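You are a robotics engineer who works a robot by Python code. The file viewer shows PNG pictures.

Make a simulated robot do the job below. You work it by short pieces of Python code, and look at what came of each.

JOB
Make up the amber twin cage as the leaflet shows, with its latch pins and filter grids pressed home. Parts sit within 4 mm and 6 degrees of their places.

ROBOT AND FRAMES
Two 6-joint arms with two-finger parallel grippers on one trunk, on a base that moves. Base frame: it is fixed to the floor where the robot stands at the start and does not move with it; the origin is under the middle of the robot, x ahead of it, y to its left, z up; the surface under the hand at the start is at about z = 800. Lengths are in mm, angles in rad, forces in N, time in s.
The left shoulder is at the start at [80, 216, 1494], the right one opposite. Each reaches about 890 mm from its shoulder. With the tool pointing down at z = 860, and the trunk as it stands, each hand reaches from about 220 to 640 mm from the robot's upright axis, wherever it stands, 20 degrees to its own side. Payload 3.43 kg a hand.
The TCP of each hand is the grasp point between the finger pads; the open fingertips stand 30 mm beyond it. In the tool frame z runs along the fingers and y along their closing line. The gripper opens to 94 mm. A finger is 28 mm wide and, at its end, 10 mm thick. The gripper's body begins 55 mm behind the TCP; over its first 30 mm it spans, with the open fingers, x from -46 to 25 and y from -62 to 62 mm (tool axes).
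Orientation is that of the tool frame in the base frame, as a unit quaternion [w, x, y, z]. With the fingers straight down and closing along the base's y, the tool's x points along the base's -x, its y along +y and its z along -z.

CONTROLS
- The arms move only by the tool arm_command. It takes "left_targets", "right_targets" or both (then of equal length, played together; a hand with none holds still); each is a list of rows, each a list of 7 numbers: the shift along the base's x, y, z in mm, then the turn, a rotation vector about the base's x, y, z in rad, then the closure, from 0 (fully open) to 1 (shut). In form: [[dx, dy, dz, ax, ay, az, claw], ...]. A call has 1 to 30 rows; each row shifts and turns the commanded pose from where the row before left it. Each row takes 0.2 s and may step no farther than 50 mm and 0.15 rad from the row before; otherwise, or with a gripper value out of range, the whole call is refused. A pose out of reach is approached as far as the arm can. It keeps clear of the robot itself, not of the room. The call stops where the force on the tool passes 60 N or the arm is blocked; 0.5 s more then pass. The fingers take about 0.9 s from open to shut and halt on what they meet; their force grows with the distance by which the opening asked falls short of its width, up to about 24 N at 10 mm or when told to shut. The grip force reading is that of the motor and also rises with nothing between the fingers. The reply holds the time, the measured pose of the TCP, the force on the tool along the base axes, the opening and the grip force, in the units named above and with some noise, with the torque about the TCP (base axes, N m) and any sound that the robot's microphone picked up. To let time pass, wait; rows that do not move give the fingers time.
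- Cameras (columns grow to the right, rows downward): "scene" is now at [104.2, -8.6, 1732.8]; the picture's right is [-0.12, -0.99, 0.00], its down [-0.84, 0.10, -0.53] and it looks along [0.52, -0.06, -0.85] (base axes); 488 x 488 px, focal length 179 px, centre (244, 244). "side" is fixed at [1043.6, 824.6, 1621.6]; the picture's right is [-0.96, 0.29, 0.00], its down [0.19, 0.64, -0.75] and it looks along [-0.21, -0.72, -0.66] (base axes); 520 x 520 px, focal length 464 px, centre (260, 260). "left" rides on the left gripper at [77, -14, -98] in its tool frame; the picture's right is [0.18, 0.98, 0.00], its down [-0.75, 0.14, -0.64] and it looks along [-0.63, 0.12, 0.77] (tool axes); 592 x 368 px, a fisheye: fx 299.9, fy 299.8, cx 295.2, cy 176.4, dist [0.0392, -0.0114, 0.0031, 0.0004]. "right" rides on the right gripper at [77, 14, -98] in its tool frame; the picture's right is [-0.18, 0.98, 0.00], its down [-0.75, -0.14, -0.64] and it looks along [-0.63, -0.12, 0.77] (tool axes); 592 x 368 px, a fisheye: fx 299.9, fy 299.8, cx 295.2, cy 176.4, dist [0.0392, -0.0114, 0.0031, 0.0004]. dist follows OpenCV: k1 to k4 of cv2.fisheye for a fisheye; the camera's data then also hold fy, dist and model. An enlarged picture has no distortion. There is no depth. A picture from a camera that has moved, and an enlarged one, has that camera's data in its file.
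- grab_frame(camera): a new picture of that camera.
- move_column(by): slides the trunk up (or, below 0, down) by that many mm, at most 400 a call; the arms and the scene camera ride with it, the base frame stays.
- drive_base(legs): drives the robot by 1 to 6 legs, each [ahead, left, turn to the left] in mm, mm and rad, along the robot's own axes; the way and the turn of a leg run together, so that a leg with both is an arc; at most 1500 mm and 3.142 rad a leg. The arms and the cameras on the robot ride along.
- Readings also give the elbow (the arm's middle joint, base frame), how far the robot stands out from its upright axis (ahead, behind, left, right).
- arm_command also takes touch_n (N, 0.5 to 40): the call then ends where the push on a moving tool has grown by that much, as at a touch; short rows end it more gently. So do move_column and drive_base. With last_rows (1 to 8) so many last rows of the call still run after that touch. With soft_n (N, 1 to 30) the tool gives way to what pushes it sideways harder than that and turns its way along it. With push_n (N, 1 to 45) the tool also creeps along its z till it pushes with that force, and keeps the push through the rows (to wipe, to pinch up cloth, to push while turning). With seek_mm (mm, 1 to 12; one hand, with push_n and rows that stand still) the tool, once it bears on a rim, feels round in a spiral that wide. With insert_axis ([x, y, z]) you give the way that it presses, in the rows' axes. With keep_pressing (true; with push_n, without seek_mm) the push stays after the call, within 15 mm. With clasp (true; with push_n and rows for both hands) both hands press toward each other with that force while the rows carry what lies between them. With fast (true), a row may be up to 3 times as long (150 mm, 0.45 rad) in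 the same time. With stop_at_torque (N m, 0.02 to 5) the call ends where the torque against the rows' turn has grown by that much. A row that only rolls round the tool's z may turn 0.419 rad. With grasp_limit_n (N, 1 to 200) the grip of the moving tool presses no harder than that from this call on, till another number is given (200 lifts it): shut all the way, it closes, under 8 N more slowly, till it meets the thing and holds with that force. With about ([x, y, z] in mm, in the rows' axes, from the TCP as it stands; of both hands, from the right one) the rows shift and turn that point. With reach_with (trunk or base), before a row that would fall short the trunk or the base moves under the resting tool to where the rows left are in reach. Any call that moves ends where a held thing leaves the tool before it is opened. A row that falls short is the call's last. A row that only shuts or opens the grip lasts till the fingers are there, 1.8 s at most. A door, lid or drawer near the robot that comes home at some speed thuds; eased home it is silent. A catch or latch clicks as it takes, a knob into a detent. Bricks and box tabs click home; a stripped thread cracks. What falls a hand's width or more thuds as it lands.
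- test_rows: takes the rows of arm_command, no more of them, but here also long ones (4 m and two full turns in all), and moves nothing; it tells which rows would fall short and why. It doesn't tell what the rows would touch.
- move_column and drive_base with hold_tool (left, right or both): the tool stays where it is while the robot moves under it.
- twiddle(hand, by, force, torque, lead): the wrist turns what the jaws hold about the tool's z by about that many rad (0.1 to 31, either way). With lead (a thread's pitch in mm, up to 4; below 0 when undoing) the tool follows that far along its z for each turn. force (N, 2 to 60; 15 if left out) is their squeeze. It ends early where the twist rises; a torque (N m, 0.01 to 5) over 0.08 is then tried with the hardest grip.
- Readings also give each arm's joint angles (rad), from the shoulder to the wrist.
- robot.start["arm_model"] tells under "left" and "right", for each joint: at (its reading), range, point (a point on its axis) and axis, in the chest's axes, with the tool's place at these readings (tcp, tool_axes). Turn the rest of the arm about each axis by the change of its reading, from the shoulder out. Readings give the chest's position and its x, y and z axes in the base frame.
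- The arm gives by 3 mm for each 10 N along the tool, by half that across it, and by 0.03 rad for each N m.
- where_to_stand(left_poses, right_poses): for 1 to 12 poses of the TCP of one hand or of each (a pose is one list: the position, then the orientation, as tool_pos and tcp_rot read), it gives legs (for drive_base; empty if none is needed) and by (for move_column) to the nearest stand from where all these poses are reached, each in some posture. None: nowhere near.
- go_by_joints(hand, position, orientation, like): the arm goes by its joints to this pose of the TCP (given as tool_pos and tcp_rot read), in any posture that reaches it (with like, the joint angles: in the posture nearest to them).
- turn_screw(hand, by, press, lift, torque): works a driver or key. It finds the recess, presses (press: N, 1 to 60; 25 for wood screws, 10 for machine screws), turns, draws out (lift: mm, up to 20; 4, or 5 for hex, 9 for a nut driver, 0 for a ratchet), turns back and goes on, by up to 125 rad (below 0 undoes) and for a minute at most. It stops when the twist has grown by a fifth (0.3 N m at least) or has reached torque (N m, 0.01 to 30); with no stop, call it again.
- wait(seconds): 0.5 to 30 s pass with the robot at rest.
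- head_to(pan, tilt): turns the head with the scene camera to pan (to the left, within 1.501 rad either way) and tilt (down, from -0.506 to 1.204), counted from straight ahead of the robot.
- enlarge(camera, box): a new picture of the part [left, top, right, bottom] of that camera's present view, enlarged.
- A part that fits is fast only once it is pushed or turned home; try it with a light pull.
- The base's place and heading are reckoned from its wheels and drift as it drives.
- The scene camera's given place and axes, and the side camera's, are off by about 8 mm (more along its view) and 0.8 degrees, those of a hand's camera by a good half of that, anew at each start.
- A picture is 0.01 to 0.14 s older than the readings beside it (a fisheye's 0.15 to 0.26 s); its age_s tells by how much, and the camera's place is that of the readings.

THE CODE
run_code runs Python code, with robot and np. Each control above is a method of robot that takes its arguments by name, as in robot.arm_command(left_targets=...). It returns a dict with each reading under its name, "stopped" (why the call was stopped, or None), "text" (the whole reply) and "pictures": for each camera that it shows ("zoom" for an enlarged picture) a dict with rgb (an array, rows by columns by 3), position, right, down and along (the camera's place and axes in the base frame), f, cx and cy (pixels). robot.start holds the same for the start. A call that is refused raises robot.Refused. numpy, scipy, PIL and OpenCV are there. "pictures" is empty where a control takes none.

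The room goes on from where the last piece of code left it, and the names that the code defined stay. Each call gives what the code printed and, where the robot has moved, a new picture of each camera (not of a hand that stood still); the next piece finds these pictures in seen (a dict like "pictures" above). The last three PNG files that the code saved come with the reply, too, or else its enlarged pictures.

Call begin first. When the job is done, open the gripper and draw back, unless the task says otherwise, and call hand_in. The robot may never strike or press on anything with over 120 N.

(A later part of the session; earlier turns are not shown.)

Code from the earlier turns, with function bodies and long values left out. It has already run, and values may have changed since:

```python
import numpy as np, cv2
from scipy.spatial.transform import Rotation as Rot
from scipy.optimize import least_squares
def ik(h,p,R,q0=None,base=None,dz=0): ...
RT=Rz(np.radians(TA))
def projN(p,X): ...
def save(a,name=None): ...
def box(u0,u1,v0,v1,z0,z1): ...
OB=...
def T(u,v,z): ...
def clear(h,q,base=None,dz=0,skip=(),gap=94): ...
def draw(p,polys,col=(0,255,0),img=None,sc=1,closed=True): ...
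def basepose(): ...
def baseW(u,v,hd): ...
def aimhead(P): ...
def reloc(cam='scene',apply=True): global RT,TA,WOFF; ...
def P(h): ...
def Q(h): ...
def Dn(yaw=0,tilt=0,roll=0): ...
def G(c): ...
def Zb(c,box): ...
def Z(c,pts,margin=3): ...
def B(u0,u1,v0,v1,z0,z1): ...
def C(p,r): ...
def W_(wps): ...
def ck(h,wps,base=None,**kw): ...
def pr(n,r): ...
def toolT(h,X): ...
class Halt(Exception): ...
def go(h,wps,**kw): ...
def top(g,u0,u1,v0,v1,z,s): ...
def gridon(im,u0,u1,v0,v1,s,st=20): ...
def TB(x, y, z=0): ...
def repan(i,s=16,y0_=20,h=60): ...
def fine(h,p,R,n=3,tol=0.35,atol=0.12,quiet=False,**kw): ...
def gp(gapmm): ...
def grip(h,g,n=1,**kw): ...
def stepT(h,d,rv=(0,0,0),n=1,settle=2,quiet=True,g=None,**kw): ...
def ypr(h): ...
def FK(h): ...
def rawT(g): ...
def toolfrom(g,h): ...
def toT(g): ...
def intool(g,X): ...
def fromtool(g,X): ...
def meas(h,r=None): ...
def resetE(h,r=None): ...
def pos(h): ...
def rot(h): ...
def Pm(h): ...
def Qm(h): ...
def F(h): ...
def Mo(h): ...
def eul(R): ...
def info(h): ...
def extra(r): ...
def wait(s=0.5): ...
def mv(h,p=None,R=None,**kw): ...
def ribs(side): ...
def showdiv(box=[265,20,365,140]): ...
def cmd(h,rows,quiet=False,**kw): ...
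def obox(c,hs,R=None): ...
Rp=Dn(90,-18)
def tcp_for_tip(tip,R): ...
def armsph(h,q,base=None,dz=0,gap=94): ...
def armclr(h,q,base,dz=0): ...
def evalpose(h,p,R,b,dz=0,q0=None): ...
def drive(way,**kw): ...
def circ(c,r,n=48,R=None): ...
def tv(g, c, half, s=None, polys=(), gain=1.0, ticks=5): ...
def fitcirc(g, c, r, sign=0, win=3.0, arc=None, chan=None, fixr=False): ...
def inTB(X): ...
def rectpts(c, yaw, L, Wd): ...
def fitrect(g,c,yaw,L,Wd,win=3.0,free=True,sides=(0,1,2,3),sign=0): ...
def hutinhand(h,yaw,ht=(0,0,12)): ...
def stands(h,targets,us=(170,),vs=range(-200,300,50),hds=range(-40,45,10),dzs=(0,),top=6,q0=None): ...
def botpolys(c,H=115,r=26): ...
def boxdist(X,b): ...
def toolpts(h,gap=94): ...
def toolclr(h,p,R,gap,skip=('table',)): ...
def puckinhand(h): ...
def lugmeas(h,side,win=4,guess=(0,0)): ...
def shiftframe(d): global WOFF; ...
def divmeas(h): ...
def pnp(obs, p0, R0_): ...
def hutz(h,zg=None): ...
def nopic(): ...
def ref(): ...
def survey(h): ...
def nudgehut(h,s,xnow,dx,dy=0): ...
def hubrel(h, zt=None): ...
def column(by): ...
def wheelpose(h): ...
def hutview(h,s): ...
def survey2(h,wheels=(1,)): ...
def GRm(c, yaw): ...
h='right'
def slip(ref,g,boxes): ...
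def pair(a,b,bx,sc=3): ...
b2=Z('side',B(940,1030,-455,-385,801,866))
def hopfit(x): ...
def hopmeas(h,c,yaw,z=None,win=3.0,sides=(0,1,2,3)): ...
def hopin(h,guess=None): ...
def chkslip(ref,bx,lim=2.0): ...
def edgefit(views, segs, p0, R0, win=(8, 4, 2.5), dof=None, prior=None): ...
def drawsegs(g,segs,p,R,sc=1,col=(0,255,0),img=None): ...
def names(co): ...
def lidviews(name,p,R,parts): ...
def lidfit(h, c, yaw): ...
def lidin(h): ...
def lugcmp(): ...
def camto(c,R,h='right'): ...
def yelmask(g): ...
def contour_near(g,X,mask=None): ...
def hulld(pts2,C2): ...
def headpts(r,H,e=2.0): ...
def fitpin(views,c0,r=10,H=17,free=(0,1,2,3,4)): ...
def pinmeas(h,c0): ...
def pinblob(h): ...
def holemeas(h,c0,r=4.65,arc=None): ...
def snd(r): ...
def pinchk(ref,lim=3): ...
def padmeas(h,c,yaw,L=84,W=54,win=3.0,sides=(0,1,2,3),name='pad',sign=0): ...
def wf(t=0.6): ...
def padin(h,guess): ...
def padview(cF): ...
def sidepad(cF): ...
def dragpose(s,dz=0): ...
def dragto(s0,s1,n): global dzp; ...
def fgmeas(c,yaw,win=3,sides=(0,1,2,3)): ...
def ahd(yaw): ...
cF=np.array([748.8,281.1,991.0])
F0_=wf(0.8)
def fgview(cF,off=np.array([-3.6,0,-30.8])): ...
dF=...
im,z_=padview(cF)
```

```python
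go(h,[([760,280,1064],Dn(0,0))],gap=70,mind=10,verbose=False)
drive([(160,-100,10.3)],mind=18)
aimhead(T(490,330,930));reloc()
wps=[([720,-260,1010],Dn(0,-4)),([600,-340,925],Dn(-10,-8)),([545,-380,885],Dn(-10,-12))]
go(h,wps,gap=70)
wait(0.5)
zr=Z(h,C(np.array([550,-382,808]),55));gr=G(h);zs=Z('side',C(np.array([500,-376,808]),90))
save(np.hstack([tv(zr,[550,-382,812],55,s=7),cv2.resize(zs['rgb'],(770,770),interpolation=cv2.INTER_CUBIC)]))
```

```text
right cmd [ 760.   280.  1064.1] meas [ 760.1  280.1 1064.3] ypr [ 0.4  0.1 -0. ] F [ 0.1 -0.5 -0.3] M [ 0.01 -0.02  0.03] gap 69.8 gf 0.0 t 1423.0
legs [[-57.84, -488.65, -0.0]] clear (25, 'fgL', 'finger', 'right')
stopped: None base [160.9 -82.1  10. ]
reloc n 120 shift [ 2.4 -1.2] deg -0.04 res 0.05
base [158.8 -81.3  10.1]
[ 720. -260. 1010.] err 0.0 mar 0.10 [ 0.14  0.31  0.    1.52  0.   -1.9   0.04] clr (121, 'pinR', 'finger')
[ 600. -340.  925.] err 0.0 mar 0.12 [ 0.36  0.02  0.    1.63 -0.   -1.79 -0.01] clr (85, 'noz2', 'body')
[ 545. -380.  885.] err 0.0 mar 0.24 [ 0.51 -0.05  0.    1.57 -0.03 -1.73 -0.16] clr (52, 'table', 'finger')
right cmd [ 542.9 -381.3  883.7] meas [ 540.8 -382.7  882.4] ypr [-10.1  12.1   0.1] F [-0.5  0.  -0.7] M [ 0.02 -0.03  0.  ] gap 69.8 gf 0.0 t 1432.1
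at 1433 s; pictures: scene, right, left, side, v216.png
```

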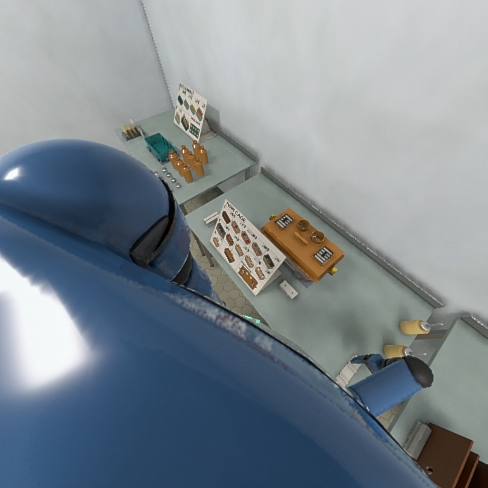

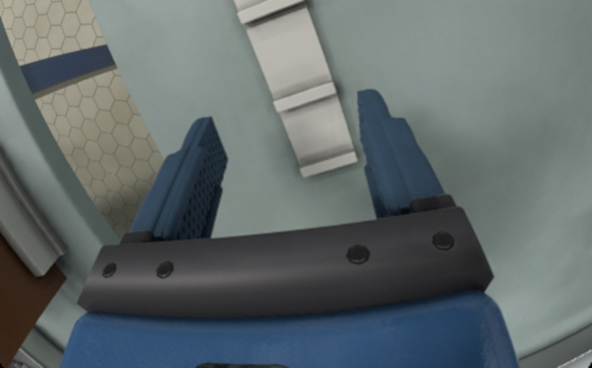

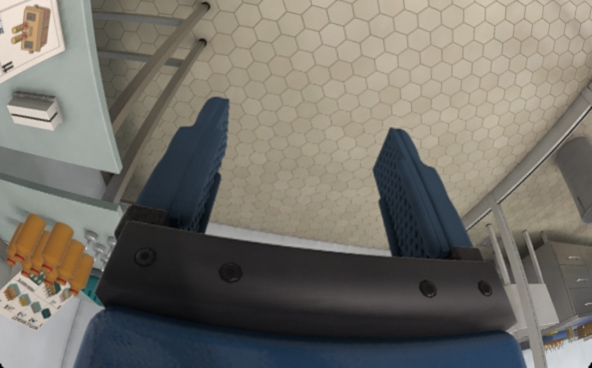

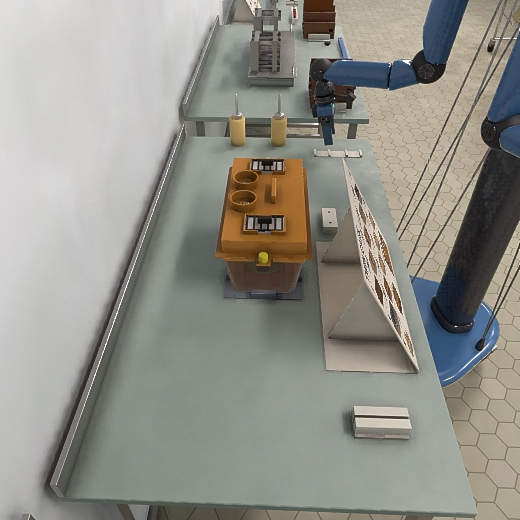

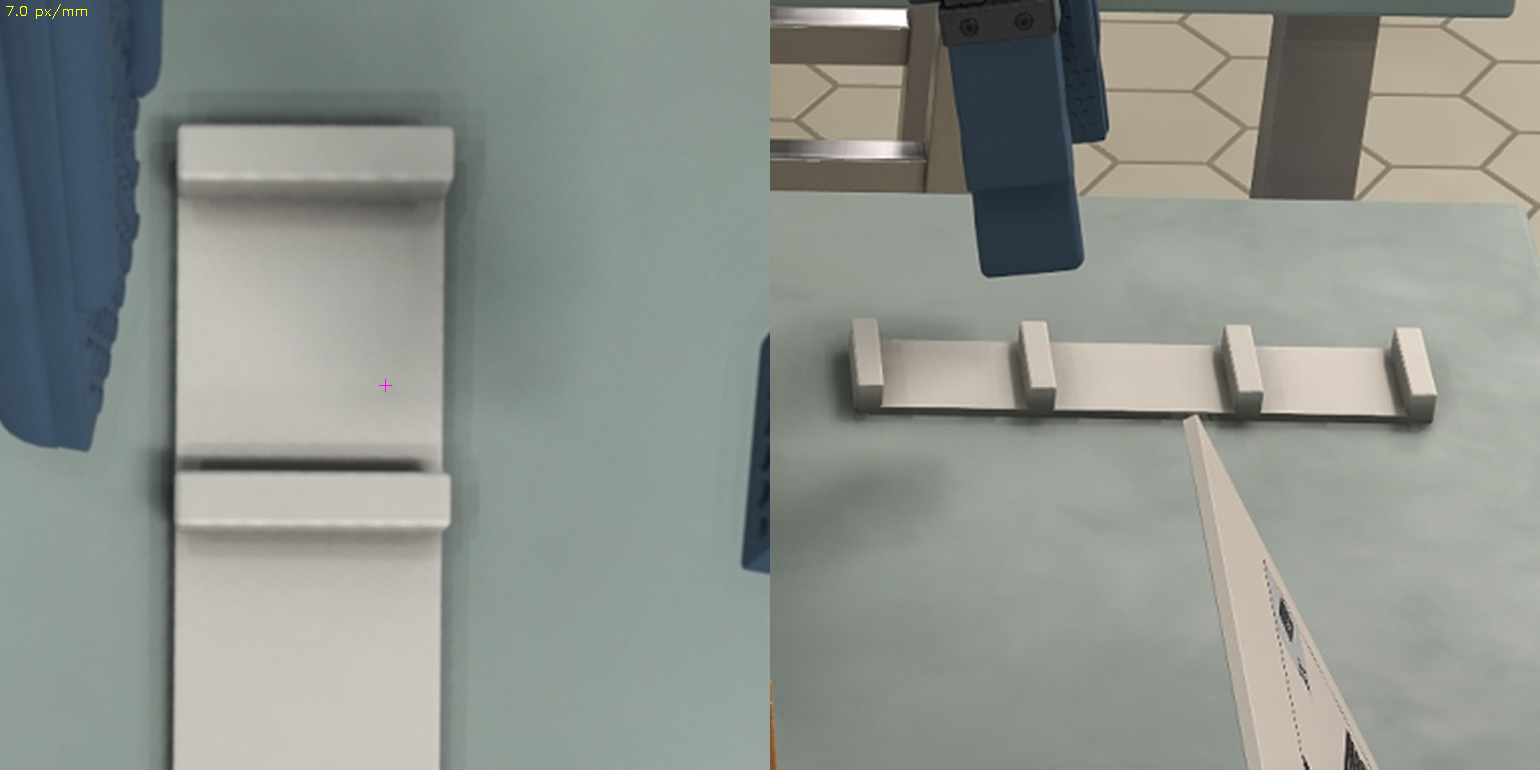

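```python
CR=np.array([558.4,-372.0,830.0])
OB['rack']=box(420,588,-393,-351,800,811)
def tcpof(X,R,e): return np.array(X,float)-R[:,2]*e
def seq(bot,yp,th=55,e=13,s=72,sc=46):
    X=np.array([bot[0],bot[1],801+s]);Rp=Dn(yp,th);p=tcpof(X,Rp,e)
    Rl_=Dn(-90,th-90);Xl=CR+[0,-(s-sc),0]
    pre=p-Rp[:,2]*60
    return [(pre+[0,0,25],Dn(yp,35)),(pre,Rp),(p,Rp),(p+[0,0,25],Rp),(tcpof(Xl+[0,0,75],Dn(-90,th),e),Dn(-90,th)),(tcpof(Xl+[0,0,50],Dn(-90,10),e),Dn(-90,10)),(tcpof(Xl+[0,0,30],Rl_,e),Rl_),(tcpof(Xl,Rl_,e),Rl_),
            (tcpof(CR+[0,20,0],Dn(-90,35),14),Dn(-90,35)),(tcpof(CR+[0,20,60],Dn(-90,35),14),Dn(-90,35)),(tcpof([640,-280,1000],Dn(-90,-55),14),Dn(-90,-55)),(tcpof([720,-200,1180],Dn(-90,-55),14),Dn(-90,-55))]
for bot,sk in (((713.6,-445.7),('bot2','neck2')),((861.3,-442.7),('bot1','neck1','bot2','neck2','noz2'))):
  for yp in (-45,-70):
    print(bot,yp);ck(h,seq(bot,yp),gap=70,skip=sk+('rack',))
```

```text
(713.6, -445.7) -45
[ 671. -403.  940.] err 0.0 mar 0.36 [ 0.31 -0.1   0.    1.69 -0.4  -1.12  0.74] clr (43, 'noz2', 'finger')
[ 671. -403.  915.] err 0.0 mar 0.91 [ 0.2  -0.16  0.    1.51 -0.92 -0.79  1.25] clr (40, 'noz2', 'finger')
[ 706. -438.  880.] err 0.0 mar 1.06 [ 0.31 -0.02  0.    1.25 -0.99 -0.64  1.31] clr (25, 'noz2', 'body')
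[ 706. -438.  905.] err 0.0 mar 1.10 [ 0.31 -0.05  0.    1.37 -0.9  -0.69  1.19] clr (25, 'noz2', 'body')
[ 558. -387.  912.] err 0.0 mar 0.41 [-0.03 -0.13  0.    1.47 -0.93 -1.6   1.87] clr (13, 'noz2', 'finger')
[ 558. -396.  893.] err 0.0 mar 0.45 [ 0.46 -0.15  0.    1.7  -0.17 -1.5   1.3 ] clr (60, 'table', 'finger')
[ 558. -405.  871.] err 0.0 mar 0.25 [ 0.88  0.11  0.    1.24  0.46 -1.75  0.85] clr (37, 'table', 'finger')
[ 558. -405.  841.] err 0.0 mar 0.36 [ 0.88  0.15  0.    1.09  0.45 -1.65  0.8 ] clr (7, 'table', 'finger')
[ 558. -344.  841.] err 0.0 mar 0.41 [-0.   -0.11  0.    1.38 -0.61 -1.43  1.88] clr (7, 'table', 'finger')
[ 558. -344.  901.] err 0.0 mar 0.42 [-0.   -0.16  0.    1.63 -0.6  -1.59  1.77] clr (38, 'table', 'finger')
[ 640. -291. 1008.] err 0.0 mar 0.04 [ 0.63  0.15  0.    1.46  0.92 -1.97  1.33] clr (68, 'noz2', 'body')
[ 720. -211. 1188.] err 7.3 mar 0.00 [ 0.39  0.36  0.    1.73  1.1  -2.01  1.91] clr (88, 'noz2', 'body')
(713.6, -445.7) -70
[ 693. -390.  940.] err 0.0 mar 0.34 [ 0.18  0.07  0.    1.5  -0.58 -1.38  1.27] clr (43, 'noz2', 'finger')
[ 693. -390.  915.] err 0.0 mar 0.69 [ 0.05  0.08  0.    1.25 -1.   -1.25  1.65] clr (40, 'noz2', 'finger')
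[ 710. -436.  880.] err 0.0 mar 0.84 [ 0.18  0.18  0.    1.01 -1.07 -1.07  1.71] clr (25, 'noz2', 'body')
[ 710. -436.  905.] err 0.0 mar 0.88 [ 0.18  0.14  0.    1.15 -1.02 -1.12  1.62] clr (25, 'noz2', 'body')
[ 558. -387.  912.] err 0.0 mar 0.41 [-0.03 -0.13  0.    1.47 -0.93 -1.6   1.87] clr (5, 'noz2', 'finger')
[ 558. -396.  893.] err 0.0 mar 0.45 [ 0.46 -0.15  0.    1.7  -0.17 -1.5   1.3 ] clr (60, 'table', 'finger')
[ 558. -405.  871.] err 0.0 mar 0.25 [ 0.88  0.11  0.    1.24  0.46 -1.75  0.85] clr (37, 'table', 'finger')
[ 558. -405.  841.] err 0.0 mar 0.36 [ 0.88  0.15  0.    1.09  0.45 -1.65  0.8 ] clr (7, 'table', 'finger')
[ 558. -344.  841.] err 0.0 mar 0.41 [-0.   -0.11  0.    1.38 -0.61 -1.43  1.88] clr (7, 'table', 'finger')
[ 558. -344.  901.] err 0.0 mar 0.42 [-0.   -0.16  0.    1.63 -0.6  -1.59  1.77] clr (38, 'table', 'finger')
[ 640. -291. 1008.] err 0.0 mar 0.04 [ 0.63  0.15  0.    1.46  0.92 -1.97  1.33] clr (68, 'noz2', 'body')
[ 720. -211. 1188.] err 7.3 mar 0.00 [ 0.39  0.36  0.    1.73  1.1  -2.01  1.91] clr (88, 'noz2', 'body')
(861.3, -442.7) -45
[ 819. -400.  940.] err 0.0 mar 0.34 [ 0.26  0.33  0.    1.16 -0.44 -1.04  0.84] clr (43, 'noz1', 'finger')
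[ 819. -400.  915.] err 0.0 mar 0.94 [ 0.18  0.28  0.    0.98 -1.   -0.75  1.36] clr (40, 'noz1', 'finger')
[ 854. -435.  880.] err 1.2 mar 0.18 [ 0.26  0.64  0.    0.22 -1.52 -0.56  1.96] clr (26, 'noz1', 'body')
[ 854. -435.  905.] err 0.0 mar 0.63 [ 0.26  0.46  0.    0.66 -1.13 -0.62  1.5 ] clr (25, 'noz1', 'body')
[ 558. -387.  912.] err 0.0 mar 0.41 [-0.03 -0.13  0.    1.47 -0.93 -1.6   1.87] clr (9, 'noz1', 'finger')
[ 558. -396.  893.] err 0.0 mar 0.45 [ 0.46 -0.15  0.    1.7  -0.17 -1.5   1.3 ] clr (60, 'table', 'finger')
[ 558. -405.  871.] err 0.0 mar 0.25 [ 0.88  0.11  0.    1.24  0.46 -1.75  0.85] clr (37, 'table', 'finger')
[ 558. -405.  841.] err 0.0 mar 0.36 [ 0.88  0.15  0.    1.09  0.45 -1.65  0.8 ] clr (7, 'table', 'finger')
[ 558. -344.  841.] err 0.0 mar 0.41 [-0.   -0.11  0.    1.38 -0.61 -1.43  1.88] clr (7, 'table', 'finger')
[ 558. -344.  901.] err 0.0 mar 0.42 [-0.   -0.16  0.    1.63 -0.6  -1.59  1.77] clr (38, 'table', 'finger')
[ 640. -291. 1008.] err 0.0 mar 0.04 [ 0.63  0.15  0.    1.46  0.92 -1.97  1.33] clr (77, 'table', 'finger')
[ 720. -211. 1188.] err 7.3 mar 0.00 [ 0.39  0.36  0.    1.73  1.1  -2.01  1.91] clr (106, 'noz2', 'wrist')
(861.3, -442.7) -70
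[ 841. -387.  940.] err 0.0 mar 0.34 [ 0.17  0.58  0.    0.76 -0.62 -1.18  1.42] clr (43, 'noz1', 'finger')
[ 841. -387.  915.] err 10.3 mar 0.18 [ 0.08  0.73  0.    0.22 -1.16 -1.02  2.  ] clr (37, 'noz1', 'finger')
[ 858. -433.  880.] err 40.5 mar 0.18 [ 0.18  0.7   0.    0.22 -1.21 -0.9   1.99] clr (8, 'noz1', 'finger')
[ 858. -433.  905.] err 25.4 mar 0.18 [ 0.18  0.73  0.    0.22 -1.19 -0.93  1.96] clr (16, 'noz1', 'finger')
[ 558. -387.  912.] err 105.8 mar 0.00 [-0.06  0.55  0.    0.03 -1.04 -1.38  2.53] clr (-18, 'table', 'cam')
[ 558. -396.  893.] err 160.3 mar 0.00 [ 0.42  0.68  0.    0.03 -0.27 -0.95  1.53] clr (-30, 'table', 'finger')
[ 558. -405.  871.] err 153.8 mar 0.00 [ 0.89  0.68  0.    0.03  0.48 -1.32  0.56] clr (-30, 'table', 'finger')
[ 558. -405.  841.] err 50.9 mar 0.00 [ 0.89  0.65  0.    0.03  0.49 -1.25  0.54] clr (-28, 'table', 'finger')
[ 558. -344.  841.] err 126.4 mar 0.00 [-0.05  0.54  0.    0.03 -0.8  -1.07  2.4 ] clr (-30, 'table', 'finger')
[ 558. -344.  901.] err 137.9 mar 0.00 [-0.06  0.61  0.    0.03 -0.75 -1.2   2.35] clr (-30, 'table', 'finger')
[ 640. -291. 1008.] err 178.7 mar 0.00 [ 0.64  0.81  0.    0.03  0.83 -1.66  0.74] clr (-30, 'table', 'finger')
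[ 720. -211. 1188.] err 150.3 mar 0.00 [ 0.39  1.15  0.    0.03  0.93 -1.79  1.13] clr (12, 'noz2', 'wrist')
at 1433 s; pictures: none, as the robot has not moved
```

```python
SL=np.array([799.6,199.9,980.]);SR=np.array([799.0,109.9,980.])
def evalins(S,b,yi,ph=55,e=14,s=32,zs=(0,60,130)):
    R=Dn(yi,-ph);q=np.array([0.2,0.4,0,1.4,1.0,-1.7,1.9]);wm=9;wc=(1e9,)
    for dz in zs:
        p=tcpof(S+[0,0,100-s+dz],R,e);q,er,m=ik(h,T(*p),RT@R,q,baseW(*b),0)
        if er>1: return -er,None,q
        wm=min(wm,m);wc=min(wc,clear(h,q,baseW(*b),0,(),66))
    return wm,wc,q
for S in (SL,SR):
    out=[]
    for yi in (-90,-105,-120,-135):
        for b in [(160,v,hd) for v in (-80,0,80,160,240) for hd in (10,25)]:
            m,c,q=evalins(S,b,yi,zs=(0,130));out.append((round(m,2),yi,b,c,q.round(2).tolist()))
    out.sort(key=lambda x:-x[0])
    for o in out[:10]: print(o)
    print()
```

```text
(0.67, -105, (160, 0, 10), (24, 'sockL', 'finger'), [-0.27, 0.55, 0.0, 1.42, 0.7, -1.31, 2.33])
(0.63, -105, (160, -80, 10), (24, 'sockL', 'finger'), [-0.39, 0.67, 0.0, 1.22, 0.65, -1.16, 2.37])
(0.61, -105, (160, 0, 25), (24, 'sockL', 'finger'), [0.02, 0.39, 0.0, 1.68, 0.71, -1.4, 2.38])
(0.6, -90, (160, -80, 25), (24, 'sockL', 'finger'), [-0.07, 0.6, 0.0, 1.34, 0.81, -1.41, 2.17])
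(0.58, -120, (160, 160, 10), (24, 'sockL', 'finger'), [-0.01, 0.33, 0.0, 1.79, 0.68, -1.41, 2.43])
(0.57, -105, (160, 80, 10), (24, 'sockL', 'finger'), [-0.12, 0.47, 0.0, 1.56, 0.78, -1.44, 2.27])
(0.56, -90, (160, 0, 10), (24, 'sockL', 'finger'), [-0.22, 0.67, 0.0, 1.21, 0.87, -1.45, 2.06])
(0.56, -105, (160, -80, 25), (24, 'sockL', 'finger'), [-0.12, 0.49, 0.0, 1.52, 0.62, -1.27, 2.44])
(0.51, -120, (160, 160, 25), (24, 'sockL', 'finger'), [0.32, 0.2, 0.0, 1.98, 0.72, -1.49, 2.42])
(0.49, -120, (160, 240, 10), (24, 'sockL', 'finger'), [0.17, 0.31, 0.0, 1.82, 0.79, -1.52, 2.32])

(0.68, -105, (160, -80, 10), (24, 'sockR', 'finger'), [-0.25, 0.54, 0.0, 1.45, 0.71, -1.32, 2.32])
(0.59, -105, (160, -80, 25), (24, 'sockR', 'finger'), [0.04, 0.38, 0.0, 1.7, 0.72, -1.42, 2.37])
(0.58, -120, (160, 80, 10), (24, 'sockR', 'finger'), [0.01, 0.32, 0.0, 1.8, 0.69, -1.42, 2.41])
(0.55, -105, (160, 0, 10), (24, 'sockR', 'finger'), [-0.1, 0.46, 0.0, 1.57, 0.79, -1.45, 2.26])
(0.54, -90, (160, -80, 10), (24, 'sockR', 'finger'), [-0.21, 0.66, 0.0, 1.24, 0.87, -1.47, 2.05])
(0.52, -135, (160, 240, 10), (24, 'sockR', 'finger'), [0.32, 0.22, 0.0, 1.94, 0.72, -1.49, 2.41])
(0.5, -120, (160, 80, 25), (24, 'sockR', 'finger'), [0.34, 0.19, 0.0, 1.98, 0.73, -1.51, 2.4])
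(0.48, -120, (160, 0, 10), (24, 'sockR', 'finger'), [-0.16, 0.37, 0.0, 1.72, 0.58, -1.31, 2.52])
(0.48, -120, (160, 0, 25), (24, 'sockR', 'finger'), [0.14, 0.23, 0.0, 1.93, 0.61, -1.39, 2.53])
(0.47, -105, (160, 0, 25), (24, 'sockR', 'finger'), [0.21, 0.32, 0.0, 1.8, 0.81, -1.54, 2.29])
at 1433 s; pictures: none, as the robot has not moved
```

```python
grip(h,gp(80),1)
B2=np.array([713.6,-445.7,801.]);B1=np.array([861.3,-442.7,801.])
wps=[([580,-350,920],Dn(-30,5)),([625,-357,915],Dn(-45,35))]
go(h,wps,gap=80)
wait(0.5)
def botbox(B): return np.vstack([C(B+[0,0,z],36) for z in (10,170)])
zh=Z(h,botbox(B2));zs=Z('side',botbox(B2));zc=Z('scene',botbox(B2))
def sq(z,s=700): im=z['rgb'];k=s/im.shape[0];return cv2.resize(im,None,fx=k,fy=k,interpolation=cv2.INTER_CUBIC)[:s]
save(np.hstack([sq(zh),sq(zs),sq(zc)]))
print(zh['rgb'].shape,zs['rgb'].shape,zc['rgb'].shape)
```

```text
right cmd [ 542.9 -381.3  883.7] meas [ 541.7 -382.9  882.6] ypr [-10.   12.1   0.1] F [ 0.8 -0.1 -0.1] M [ 0.02  0.02 -0.02] gap 79.6 gf 0.0 t 1433.4
[ 580. -350.  920.] err 0.0 mar 0.32 [ 0.39 -0.16  0.    1.8  -0.03 -1.56  0.31] clr (52, 'rack', 'finger')
[ 625. -357.  915.] err 0.0 mar 0.58 [ 0.16 -0.23  0.    1.73 -0.48 -1.1   0.93] clr (72, 'rack', 'finger')
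right cmd [ 625.8 -356.6  915.8] meas [ 627.4 -355.8  917.4] ypr [-45.1 -34.9   0.2] F [ 0.4 -0.4 -0.7] M [-0.01  0.03 -0.03] gap 79.6 gf 0.0 t 1435.7
(592, 592, 3) (520, 520, 3) (488, 488, 3)
at 1436 s; pictures: scene, right, side
```

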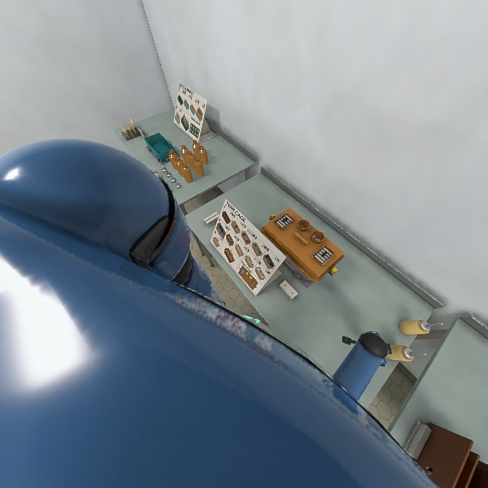

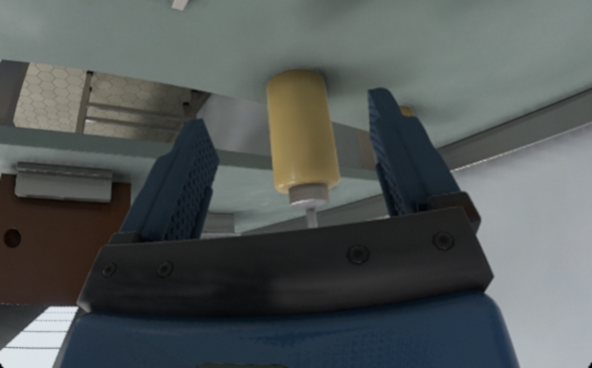

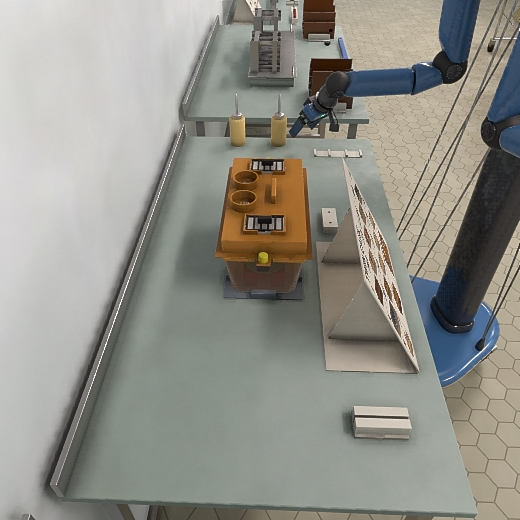

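```python
def botlines(g,B,n=(0,0,1),prof=((0,26),(100,26),(100,16),(114,16),(114,4),(187,4))):
    n=np.array(n,float);v=B+n*60-g['position'];t=np.cross(n,v);t/=np.linalg.norm(t)
    a=np.cross(t,n);out=[np.array([B+n*s+t*r for s,r in prof]+[B+n*s-t*r for s,r in prof[::-1]])]
    for s,r in prof[:4]: out.append(np.array([B+n*s+r*(t*np.cos(x)+a*np.sin(x)) for x in np.linspace(0,2*np.pi,24,endpoint=False)]))
    return out
save(np.hstack([sq(zh,620),sq(zs,620),sq(zc,620)]))
save(np.hstack([cv2.resize(draw(z,botlines(z,B2),sc=2),(620,620),interpolation=cv2.INTER_AREA) for z in (zh,zs,zc)]))
```

```text
at 1436 s; pictures: v218.png, v219.png
```

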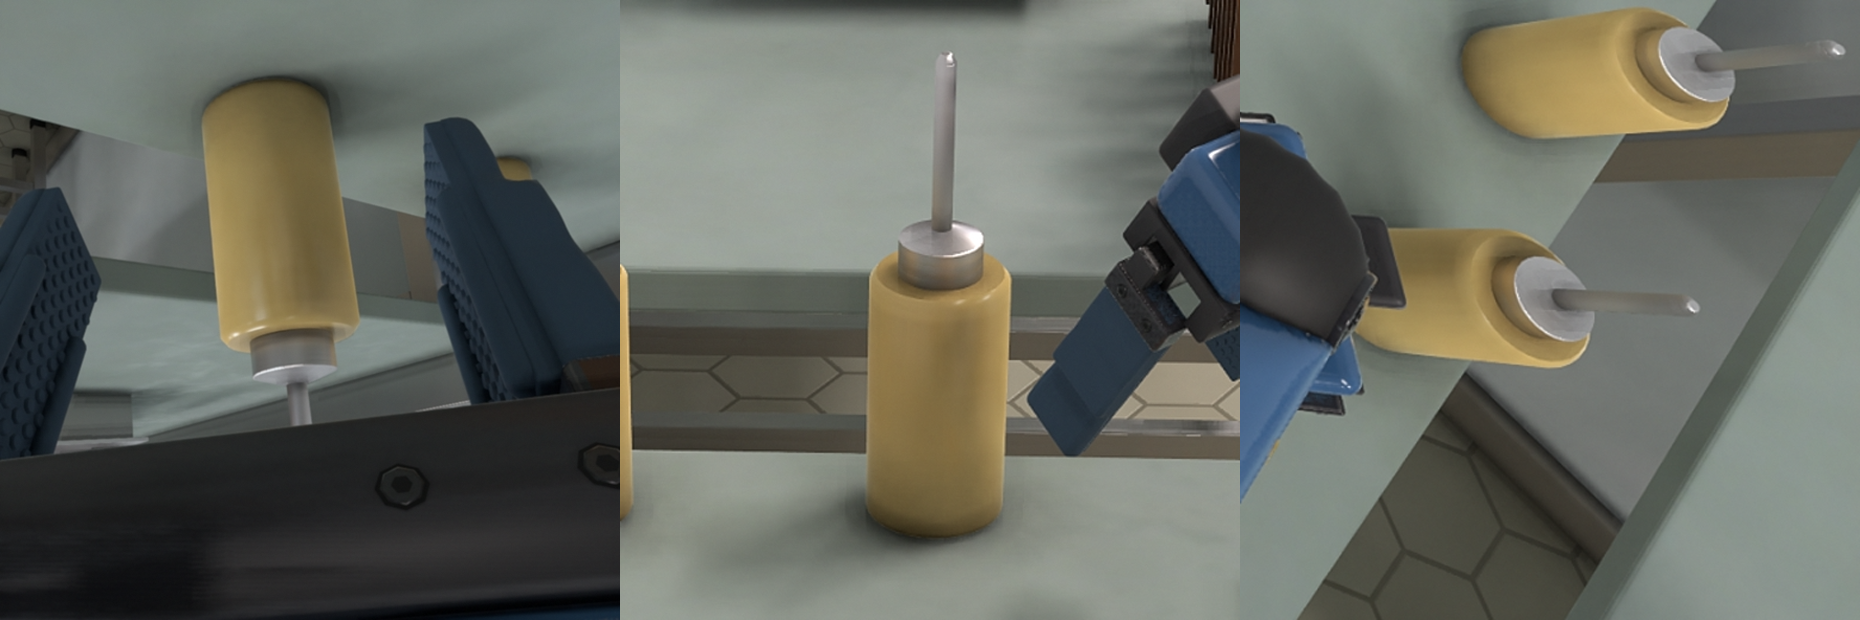

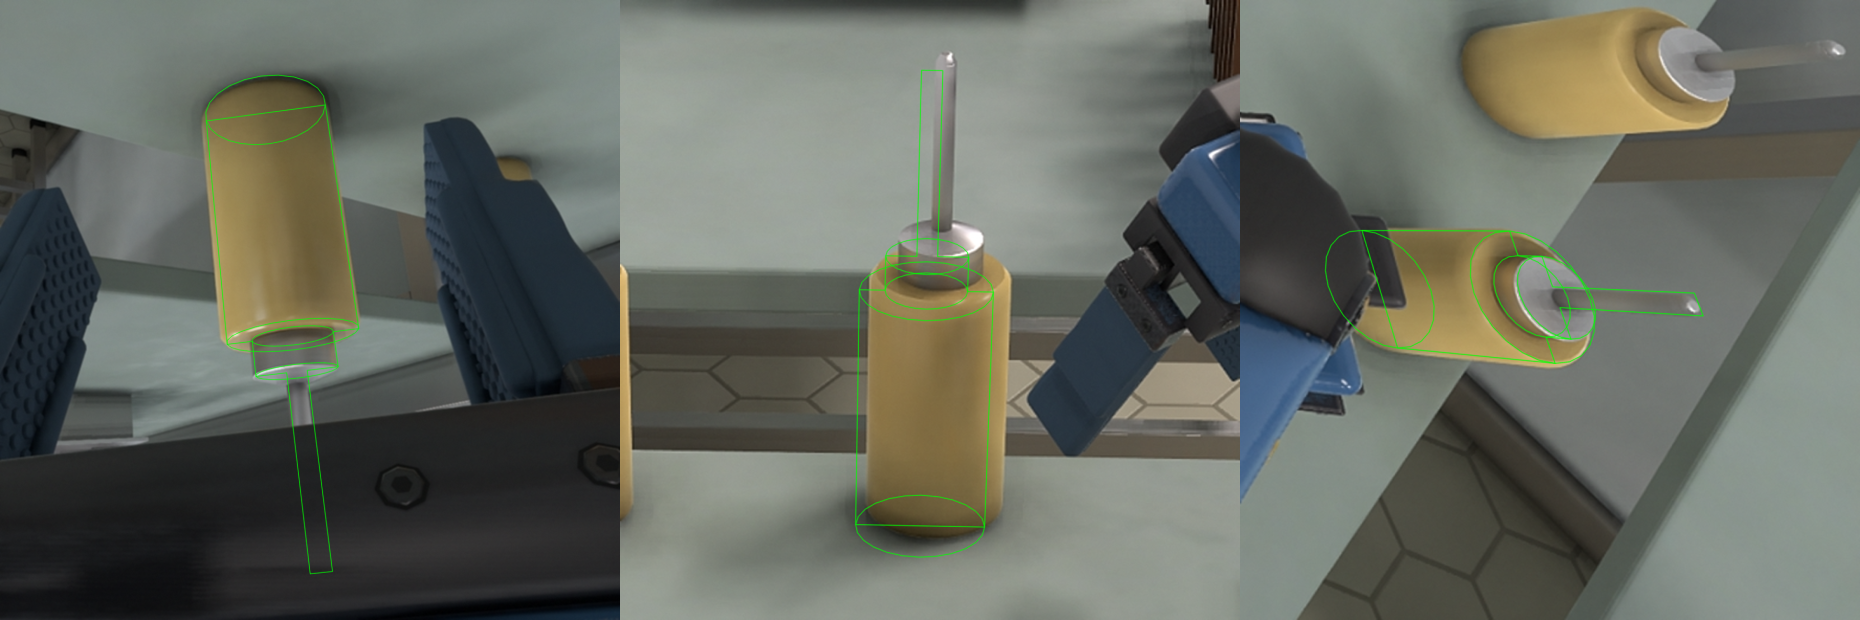

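```python
def rayof(g,u,v):
    d=np.outer((np.asarray(u)-g['cx'])/g['f'],g['right'])+np.outer((np.asarray(v)-g['cy'])/g['f'],g['down'])+g['along']
    return d/np.linalg.norm(d,axis=1)[:,None]
def siledges(g,B,n,s0,s1,r,w,sides=(1,-1),N=24):
    img=cv2.GaussianBlur(g['rgb'].astype(np.float32),(0,0),0.8);o=g['position']
    a=(o-B)-n*((o-B)@n);D=np.linalg.norm(a);a/=D;t=np.cross(n,a);out=[]
    for sd in sides:
        tt=np.linspace(-w,w,81);sb=r/D;nr=sd*t*np.sqrt(1-sb*sb)+a*sb
        X=B+np.linspace(s0,s1,N)[:,None,None]*n+(r+tt)[None,:,None]*nr
        u,v=projN(g,X);pf=cv2.remap(img,(u-.5).astype(np.float32),(v-.5).astype(np.float32),cv2.INTER_LINEAR)
        px=np.hypot(u[0,1]-u[0,0],v[0,1]-v[0,0]);sg=max(1.,1./px);k_=int(sg*3)*2+1
        dd=np.linalg.norm(np.gradient(cv2.GaussianBlur(pf,(k_,1),sg),axis=1),axis=-1);k=dd.argmax(1);i=np.arange(N)
        ok=(k>2)&(k<78)&(u[i,k]>2)&(v[i,k]>2)&(u[i,k]<img.shape[1]-2)&(v[i,k]<img.shape[0]-2)
        out.append((X[i,k][ok],sd))
    return out
def botfit(views,B,n,Rb=27.,free=(1,1,1,1,0),wins=(4,2,1.2),verbose=True):
    # views: list of (picture,[(s0,s1,r or None,sides)])
    B=np.array(B,float);n=np.array(n,float);n/=np.linalg.norm(n);msk=np.array(free,float)
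    for w in wins:
        O=[]
        for g,parts in views:
            for s0,s1,r,sd in parts:
                for X,s_ in siledges(g,B,n,s0,s1,Rb if r is None else r,w if r is None else min(w,3),sd):
                    if len(X): d=X-g['position'];O.append((g['position'],d/np.linalg.norm(d,axis=1)[:,None],s_,r))
        e1=np.cross(n,[0.3,0.9,0.2]) if abs(n@[0.3,0.9,0.2])<0.7 else np.cross(n,[1,0,0]);e1/=np.linalg.norm(e1);e2=np.cross(n,e1)
        def upd_(x):
            x=x*msk;nn=n+(x[2]*e1+x[3]*e2)/100;nn/=np.linalg.norm(nn);return B+50*n+x[0]*e1+x[1]*e2-50*nn,nn,Rb+x[4]
        def f(x):
            Bn,nn,Rr=upd_(x);o=[]
            for c,d,s_,r in O:
                m=np.cross(d,nn);m/=np.linalg.norm(m,axis=1)[:,None];o.append(((c-Bn)@m.T)*s_-(Rr if r is None else r))
            return np.r_[np.concatenate(o),0.003*x]
        s=least_squares(f,np.zeros(5),loss='cauchy',f_scale=max(0.2,w/8));B,n,Rb=upd_(s.x)
    q=float(np.mean(np.abs(s.fun[:-5])<0.35))
    if verbose: print('bottle B',B.round(2),'n',n.round(4),'R %.2f q %.2f'%(Rb,q))
    return B,n,Rb,q
BOTH=(1,-1)
print(botfit([(zh,[(10,90,None,BOTH)]),(zc,[(45,90,None,BOTH),(120,178,4.,BOTH)])],B2,[0,0,1],27,free=(1,1,0,0,1)))
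print(botfit([(zs,[(10,90,None,BOTH)])],B2+[-5,0,0],[0,0,1],27,free=(1,1,0,0,1)))
Rp=Dn(-45,55);Xg=B2+[0,0,72];pg=tcpof(Xg,Rp,13)
go(h,[(pg-Rp[:,2]*60,Rp)],gap=80);wait(0.5)
zh2=Z(h,np.vstack([C(B2+[0,0,z],36) for z in (10,100)]))
b=botfit([(zh,[(10,90,None,BOTH)]),(zh2,[(10,85,None,BOTH)]),(zc,[(45,90,None,BOTH)])],B2,[0,0,1],27,free=(1,1,0,0,1))
b2=botfit([(zh2,[(10,85,None,BOTH)])],b[0],[0,0,1],b[2],free=(1,1,0,0,0))
def PROF(R): return ((0,R),(100,R),(100,16),(114,16),(114,4),(187,4))
save(draw(zh2,botlines(zh2,b2[0],prof=PROF(b[2])),sc=1.5))
```

```text
bottle B [ 712.84 -445.88  801.  ] n [0. 0. 1.] R 27.40 q 0.92
(array([ 712.835, -445.88 ,  801.   ]), array([0., 0., 1.]), np.float64(27.399247528869935), 0.9166666666666666)
Traceback (most recent call last):
  File "code283", line 39, in <module>
    print(botfit([(zs,[(10,90,None,BOTH)])],B2+[-5,0,0],[0,0,1],27,free=(1,1,0,0,1)))
          ~~~~~~^^^^^^^^^^^^^^^^^^^^^^^^^^^^^^^^^^^^^^^^^^^^^^^^^^^^^^^^^^^^^^^^^^^^
  File "code283", line 33, in botfit
    s=least_squares(f,np.zeros(5),loss='cauchy',f_scale=max(0.2,w/8));B,n,Rb=upd_(s.x)
  File "code283", line 32, in f
    return np.r_[np.concatenate(o),0.003*x]
                 ~~~~~~~~~~~~~~^^^
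ValueError: need at least one array to concatenate
at 1436 s; pictures: none, as the robot has not moved
```

```python
B2=np.array([712.8,-445.9,801.])
Rp=Dn(-45,55);Xg=B2+[0,0,72];pg=tcpof(Xg,Rp,13)
go(h,[(pg-Rp[:,2]*60,Rp)],gap=80);wait(0.5)
zh2=Z(h,np.vstack([C(B2+[0,0,z],36) for z in (10,100)]))
b=botfit([(zh,[(10,90,None,BOTH)]),(zh2,[(10,85,None,BOTH)]),(zc,[(45,90,None,BOTH)])],B2,[0,0,1],27.3,free=(1,1,0,0,1))
b2=botfit([(zh2,[(10,85,None,BOTH)])],b[0],[0,0,1],b[2],free=(1,1,0,0,0))
def PROF(R): return ((0,R),(100,R),(100,16),(114,16),(114,4),(187,4))
save(draw(zh2,botlines(zh2,b2[0],prof=PROF(b[2])),sc=1.5))
print(zh2['tool'][0],pg-Rp[:,2]*60)
```

```text
[ 671. -404.  915.] err 0.0 mar 0.89 [ 0.2  -0.16  0.    1.51 -0.92 -0.79  1.25] clr (23, 'bot2', 'finger')
right cmd [ 670.9 -403.5  915.4] meas [ 672.2 -403.3  917. ] ypr [-45.2 -55.1   0.4] F [ 0.7 -0.4 -0.2] M [ 0.01  0.01 -0.02] gap 79.6 gf 0.0 t 1437.4
bottle B [ 713.22 -446.16  801.  ] n [0. 0. 1.] R 27.46 q 0.93
bottle B [ 713.39 -446.26  801.  ] n [0. 0. 1.] R 27.46 q 0.94
[ 672.152 -403.006  916.504] [ 670.516 -403.616  914.871]
at 1438 s; pictures: scene, right, side, v220.png
```

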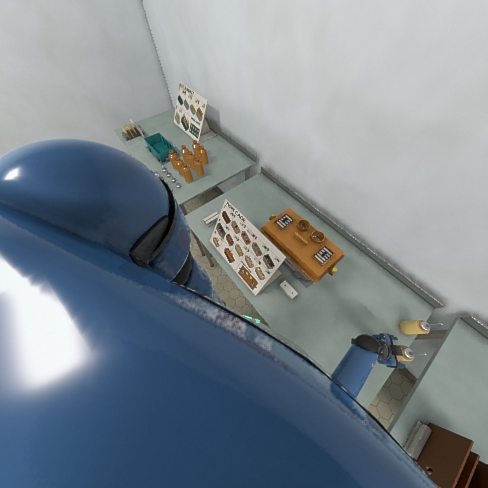

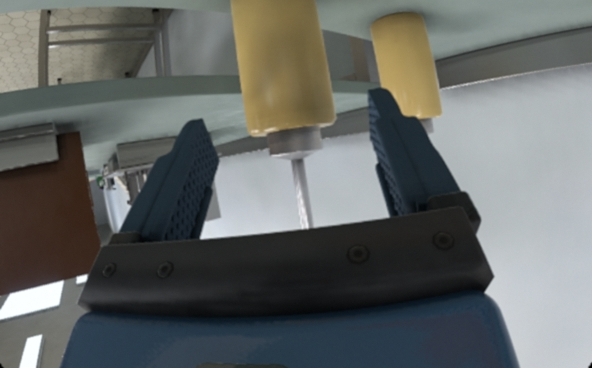

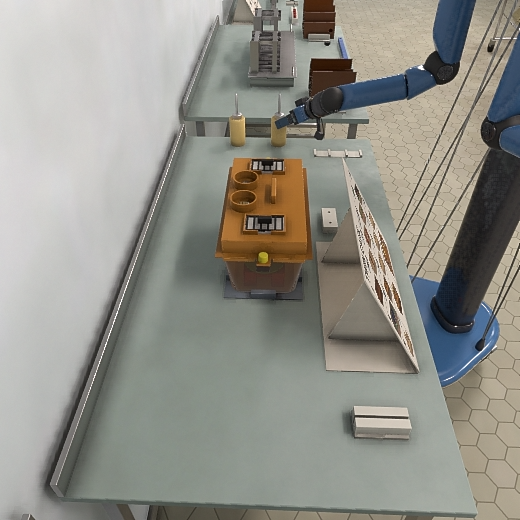

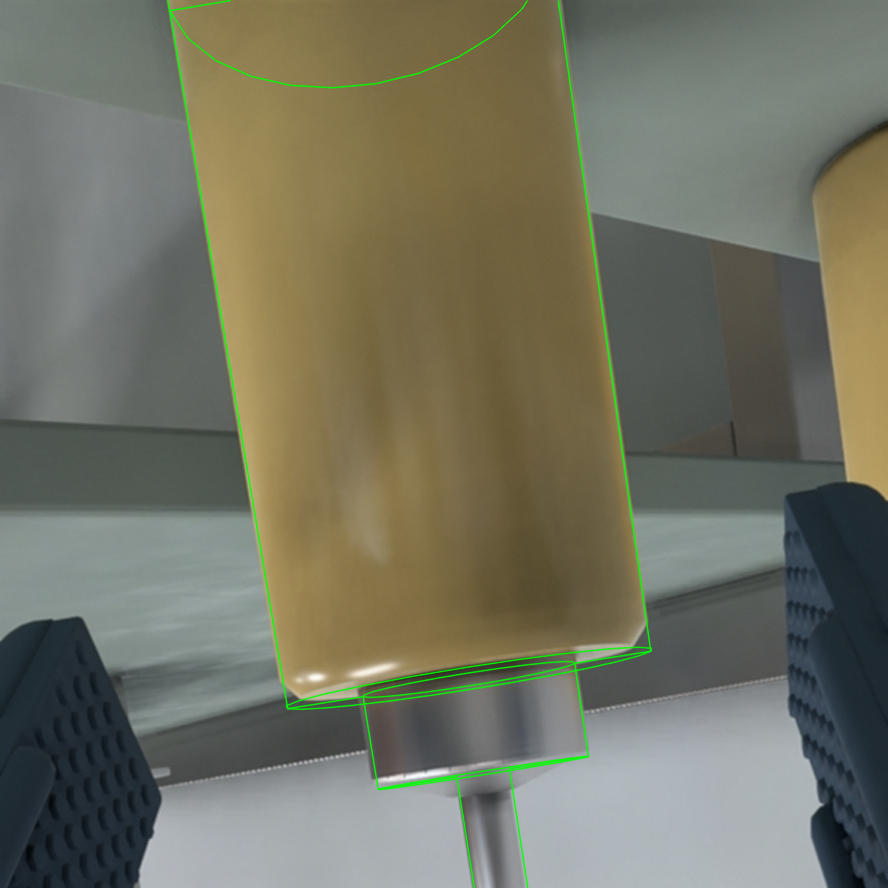

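```python
RB=27.45
B2=b2[0].copy()
def align_to(p,R,n=6,**kw):
    tp=Pm(h);tR=Qm(h)
    return stepT(h,np.array(p)-tp,rv=np.degrees(Rot.from_matrix(R@tR.T).as_rotvec()),n=n,**kw)
pg=tcpof(B2+[0,0,72],Rp,13)
r=align_to(pg,Rp,n=10,touch_n=5,quiet=False)
wait(0.5)
def inhand(z,B,n):
    tp,tR=z['tool'];Bt=tR.T@(B-tp);nt=tR.T@n
    s=-Bt[0]/nt[0];X=Bt+nt*s
    print('in hand: cross s %.1f y %.2f e %.1f | n_tool'%(s,X[1],X[2]),nt.round(4),'angle %.2f side %.2f'%(np.degrees(np.arctan2(nt[0],nt[2])),np.degrees(np.arcsin(nt[1]))))
    return Bt,nt
zh3=Z(h,np.vstack([C(B2+[0,0,z],40) for z in (20,130)]))
b3=botfit([(zh3,[(25,60,None,BOTH),(103,112,16.2,BOTH)])],B2,[0,0,1],RB,free=(1,1,0,0,0))
inhand(zh3,b3[0],b3[1]);print(Pm(h),pg)
save(np.hstack([sq({'rgb':draw(zh3,botlines(zh3,b3[0],prof=PROF(RB)),sc=1.5)},800),sq(Z('side',botbox(B2)),800)]))
```

```text
right cmd [ 704.3 -438.7  878.5] meas [ 703.6 -438.   877.5] ypr [-45.1 -55.    0.1] F [-0.1  0.2  0.9] M [-0.03 -0.    0.03] gap 79.6 gf 0.1 t 1440.9
bottle B [ 711.67 -445.87  801.  ] n [0. 0. 1.] R 27.45 q 0.62
in hand: cross s 68.2 y 0.31 e 14.0 | n_tool [-0.819  0.001 -0.573] angle -124.97 side 0.06
[ 703.571 -437.997  877.542] [ 705.859 -438.733  880.456]
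at 1441 s; pictures: scene, right, side, v221.png
```

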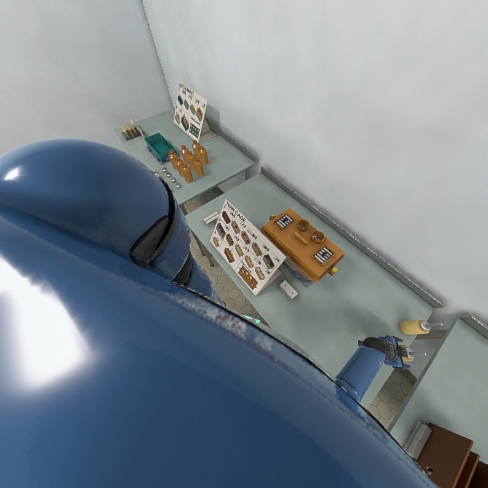

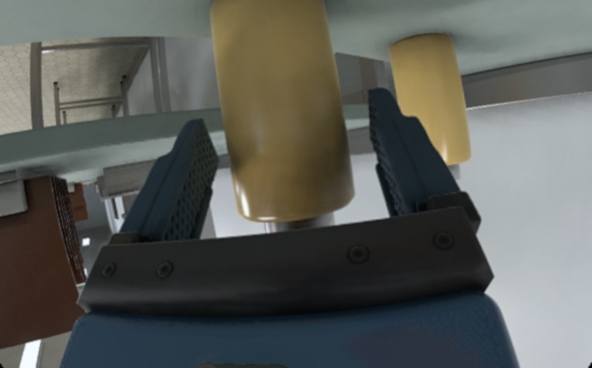

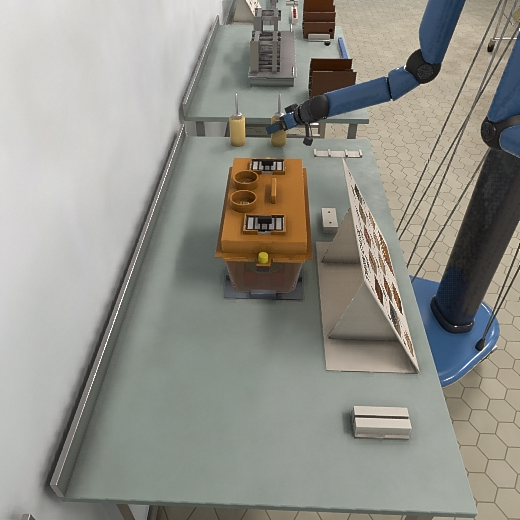

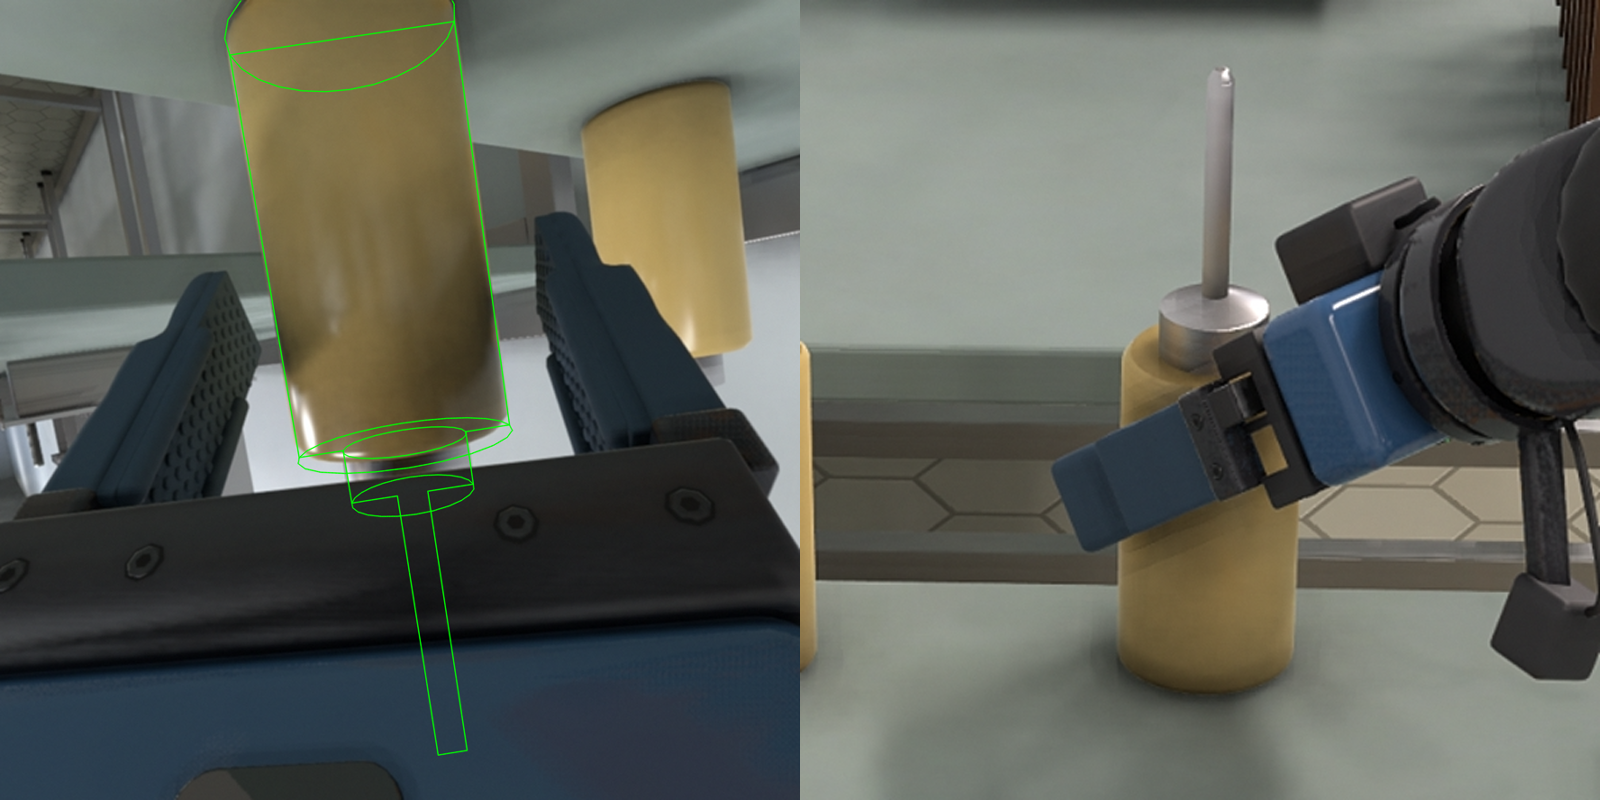

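```python
stepT(h,[0.6,-0.2,3],n=2)
Fe=wf(1.5);Me=Mo(h)
grip(h,gp(62),2);grip(h,gp(57),2);grip(h,gp(52),2);grip(h,1.0,2)
print(wf(0.6)-Fe)
bref=G(h)
stepT(h,[0,0,10],n=4)
print('weight',wf(2.0)-Fe,Mo(h)-Me)
g=G(h)
BB=[(228,190,262,226),(325,185,360,220)]
print(slip(bref,g,BB))
zh3=Z(h,np.vstack([C(B2+[0,0,z+13],40) for z in (20,120)]))
b3=botfit([(zh3,[(20,62,None,BOTH)])],b3[0]+[0,0,10],[0,0,1],RB,free=(1,1,0,0,0));Bt,nt=inhand(zh3,b3[0],b3[1])
save(np.hstack([sq({'rgb':draw(zh3,botlines(zh3,b3[0],prof=PROF(RB)),sc=1.5)},800),sq(Z('side',botbox(B2)),800)]))
```

```text
right cmd [ 704.9 -438.9  881.5] meas [ 705.9 -438.5  881.6] ypr [-45.2 -55.1   0.3] F [-0.9  0.4 -0.2] M [ 0.01 -0.03 -0.02] gap 61.6 gf 0.0 t 1444.8
right cmd [ 704.9 -438.9  881.5] meas [ 705.8 -438.5  881.4] ypr [-45.3 -55.1   0.3] F [-0.8 -1.1  0.1] M [ 0.   -0.01 -0.03] gap 58.7 gf 4.5 t 1445.6
right cmd [ 704.9 -438.9  881.5] meas [ 705.4 -438.5  881.2] ypr [-44.9 -55.1  -0.2] F [-0.1  0.1  0.7] M [ 0.   -0.07 -0.01] gap 58.5 gf 12.9 t 1446.6
right cmd [ 704.9 -438.9  881.5] meas [ 705.2 -438.5  881.1] ypr [-45.  -55.2  -0. ] F [-0.6 -0.6  0.6] M [-0.   -0.02 -0.01] gap 58.2 gf 23.8 t 1447.2
[-0.196  0.567  0.5  ]
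weight [ 0.167 -0.789 -2.4  ] [ 0.044  0.026 -0.02 ]
[(0.0, 0.0, 1.0), (0.0, 0.0, 1.0)]
bottle B [ 712.19 -444.7   811.  ] n [0. 0. 1.] R 27.45 q 0.90
in hand: cross s 71.3 y -0.10 e 12.3 | n_tool [-0.818 -0.002 -0.575] angle -125.09 side -0.12
at 1451 s; pictures: scene, right, side, v222.png
```

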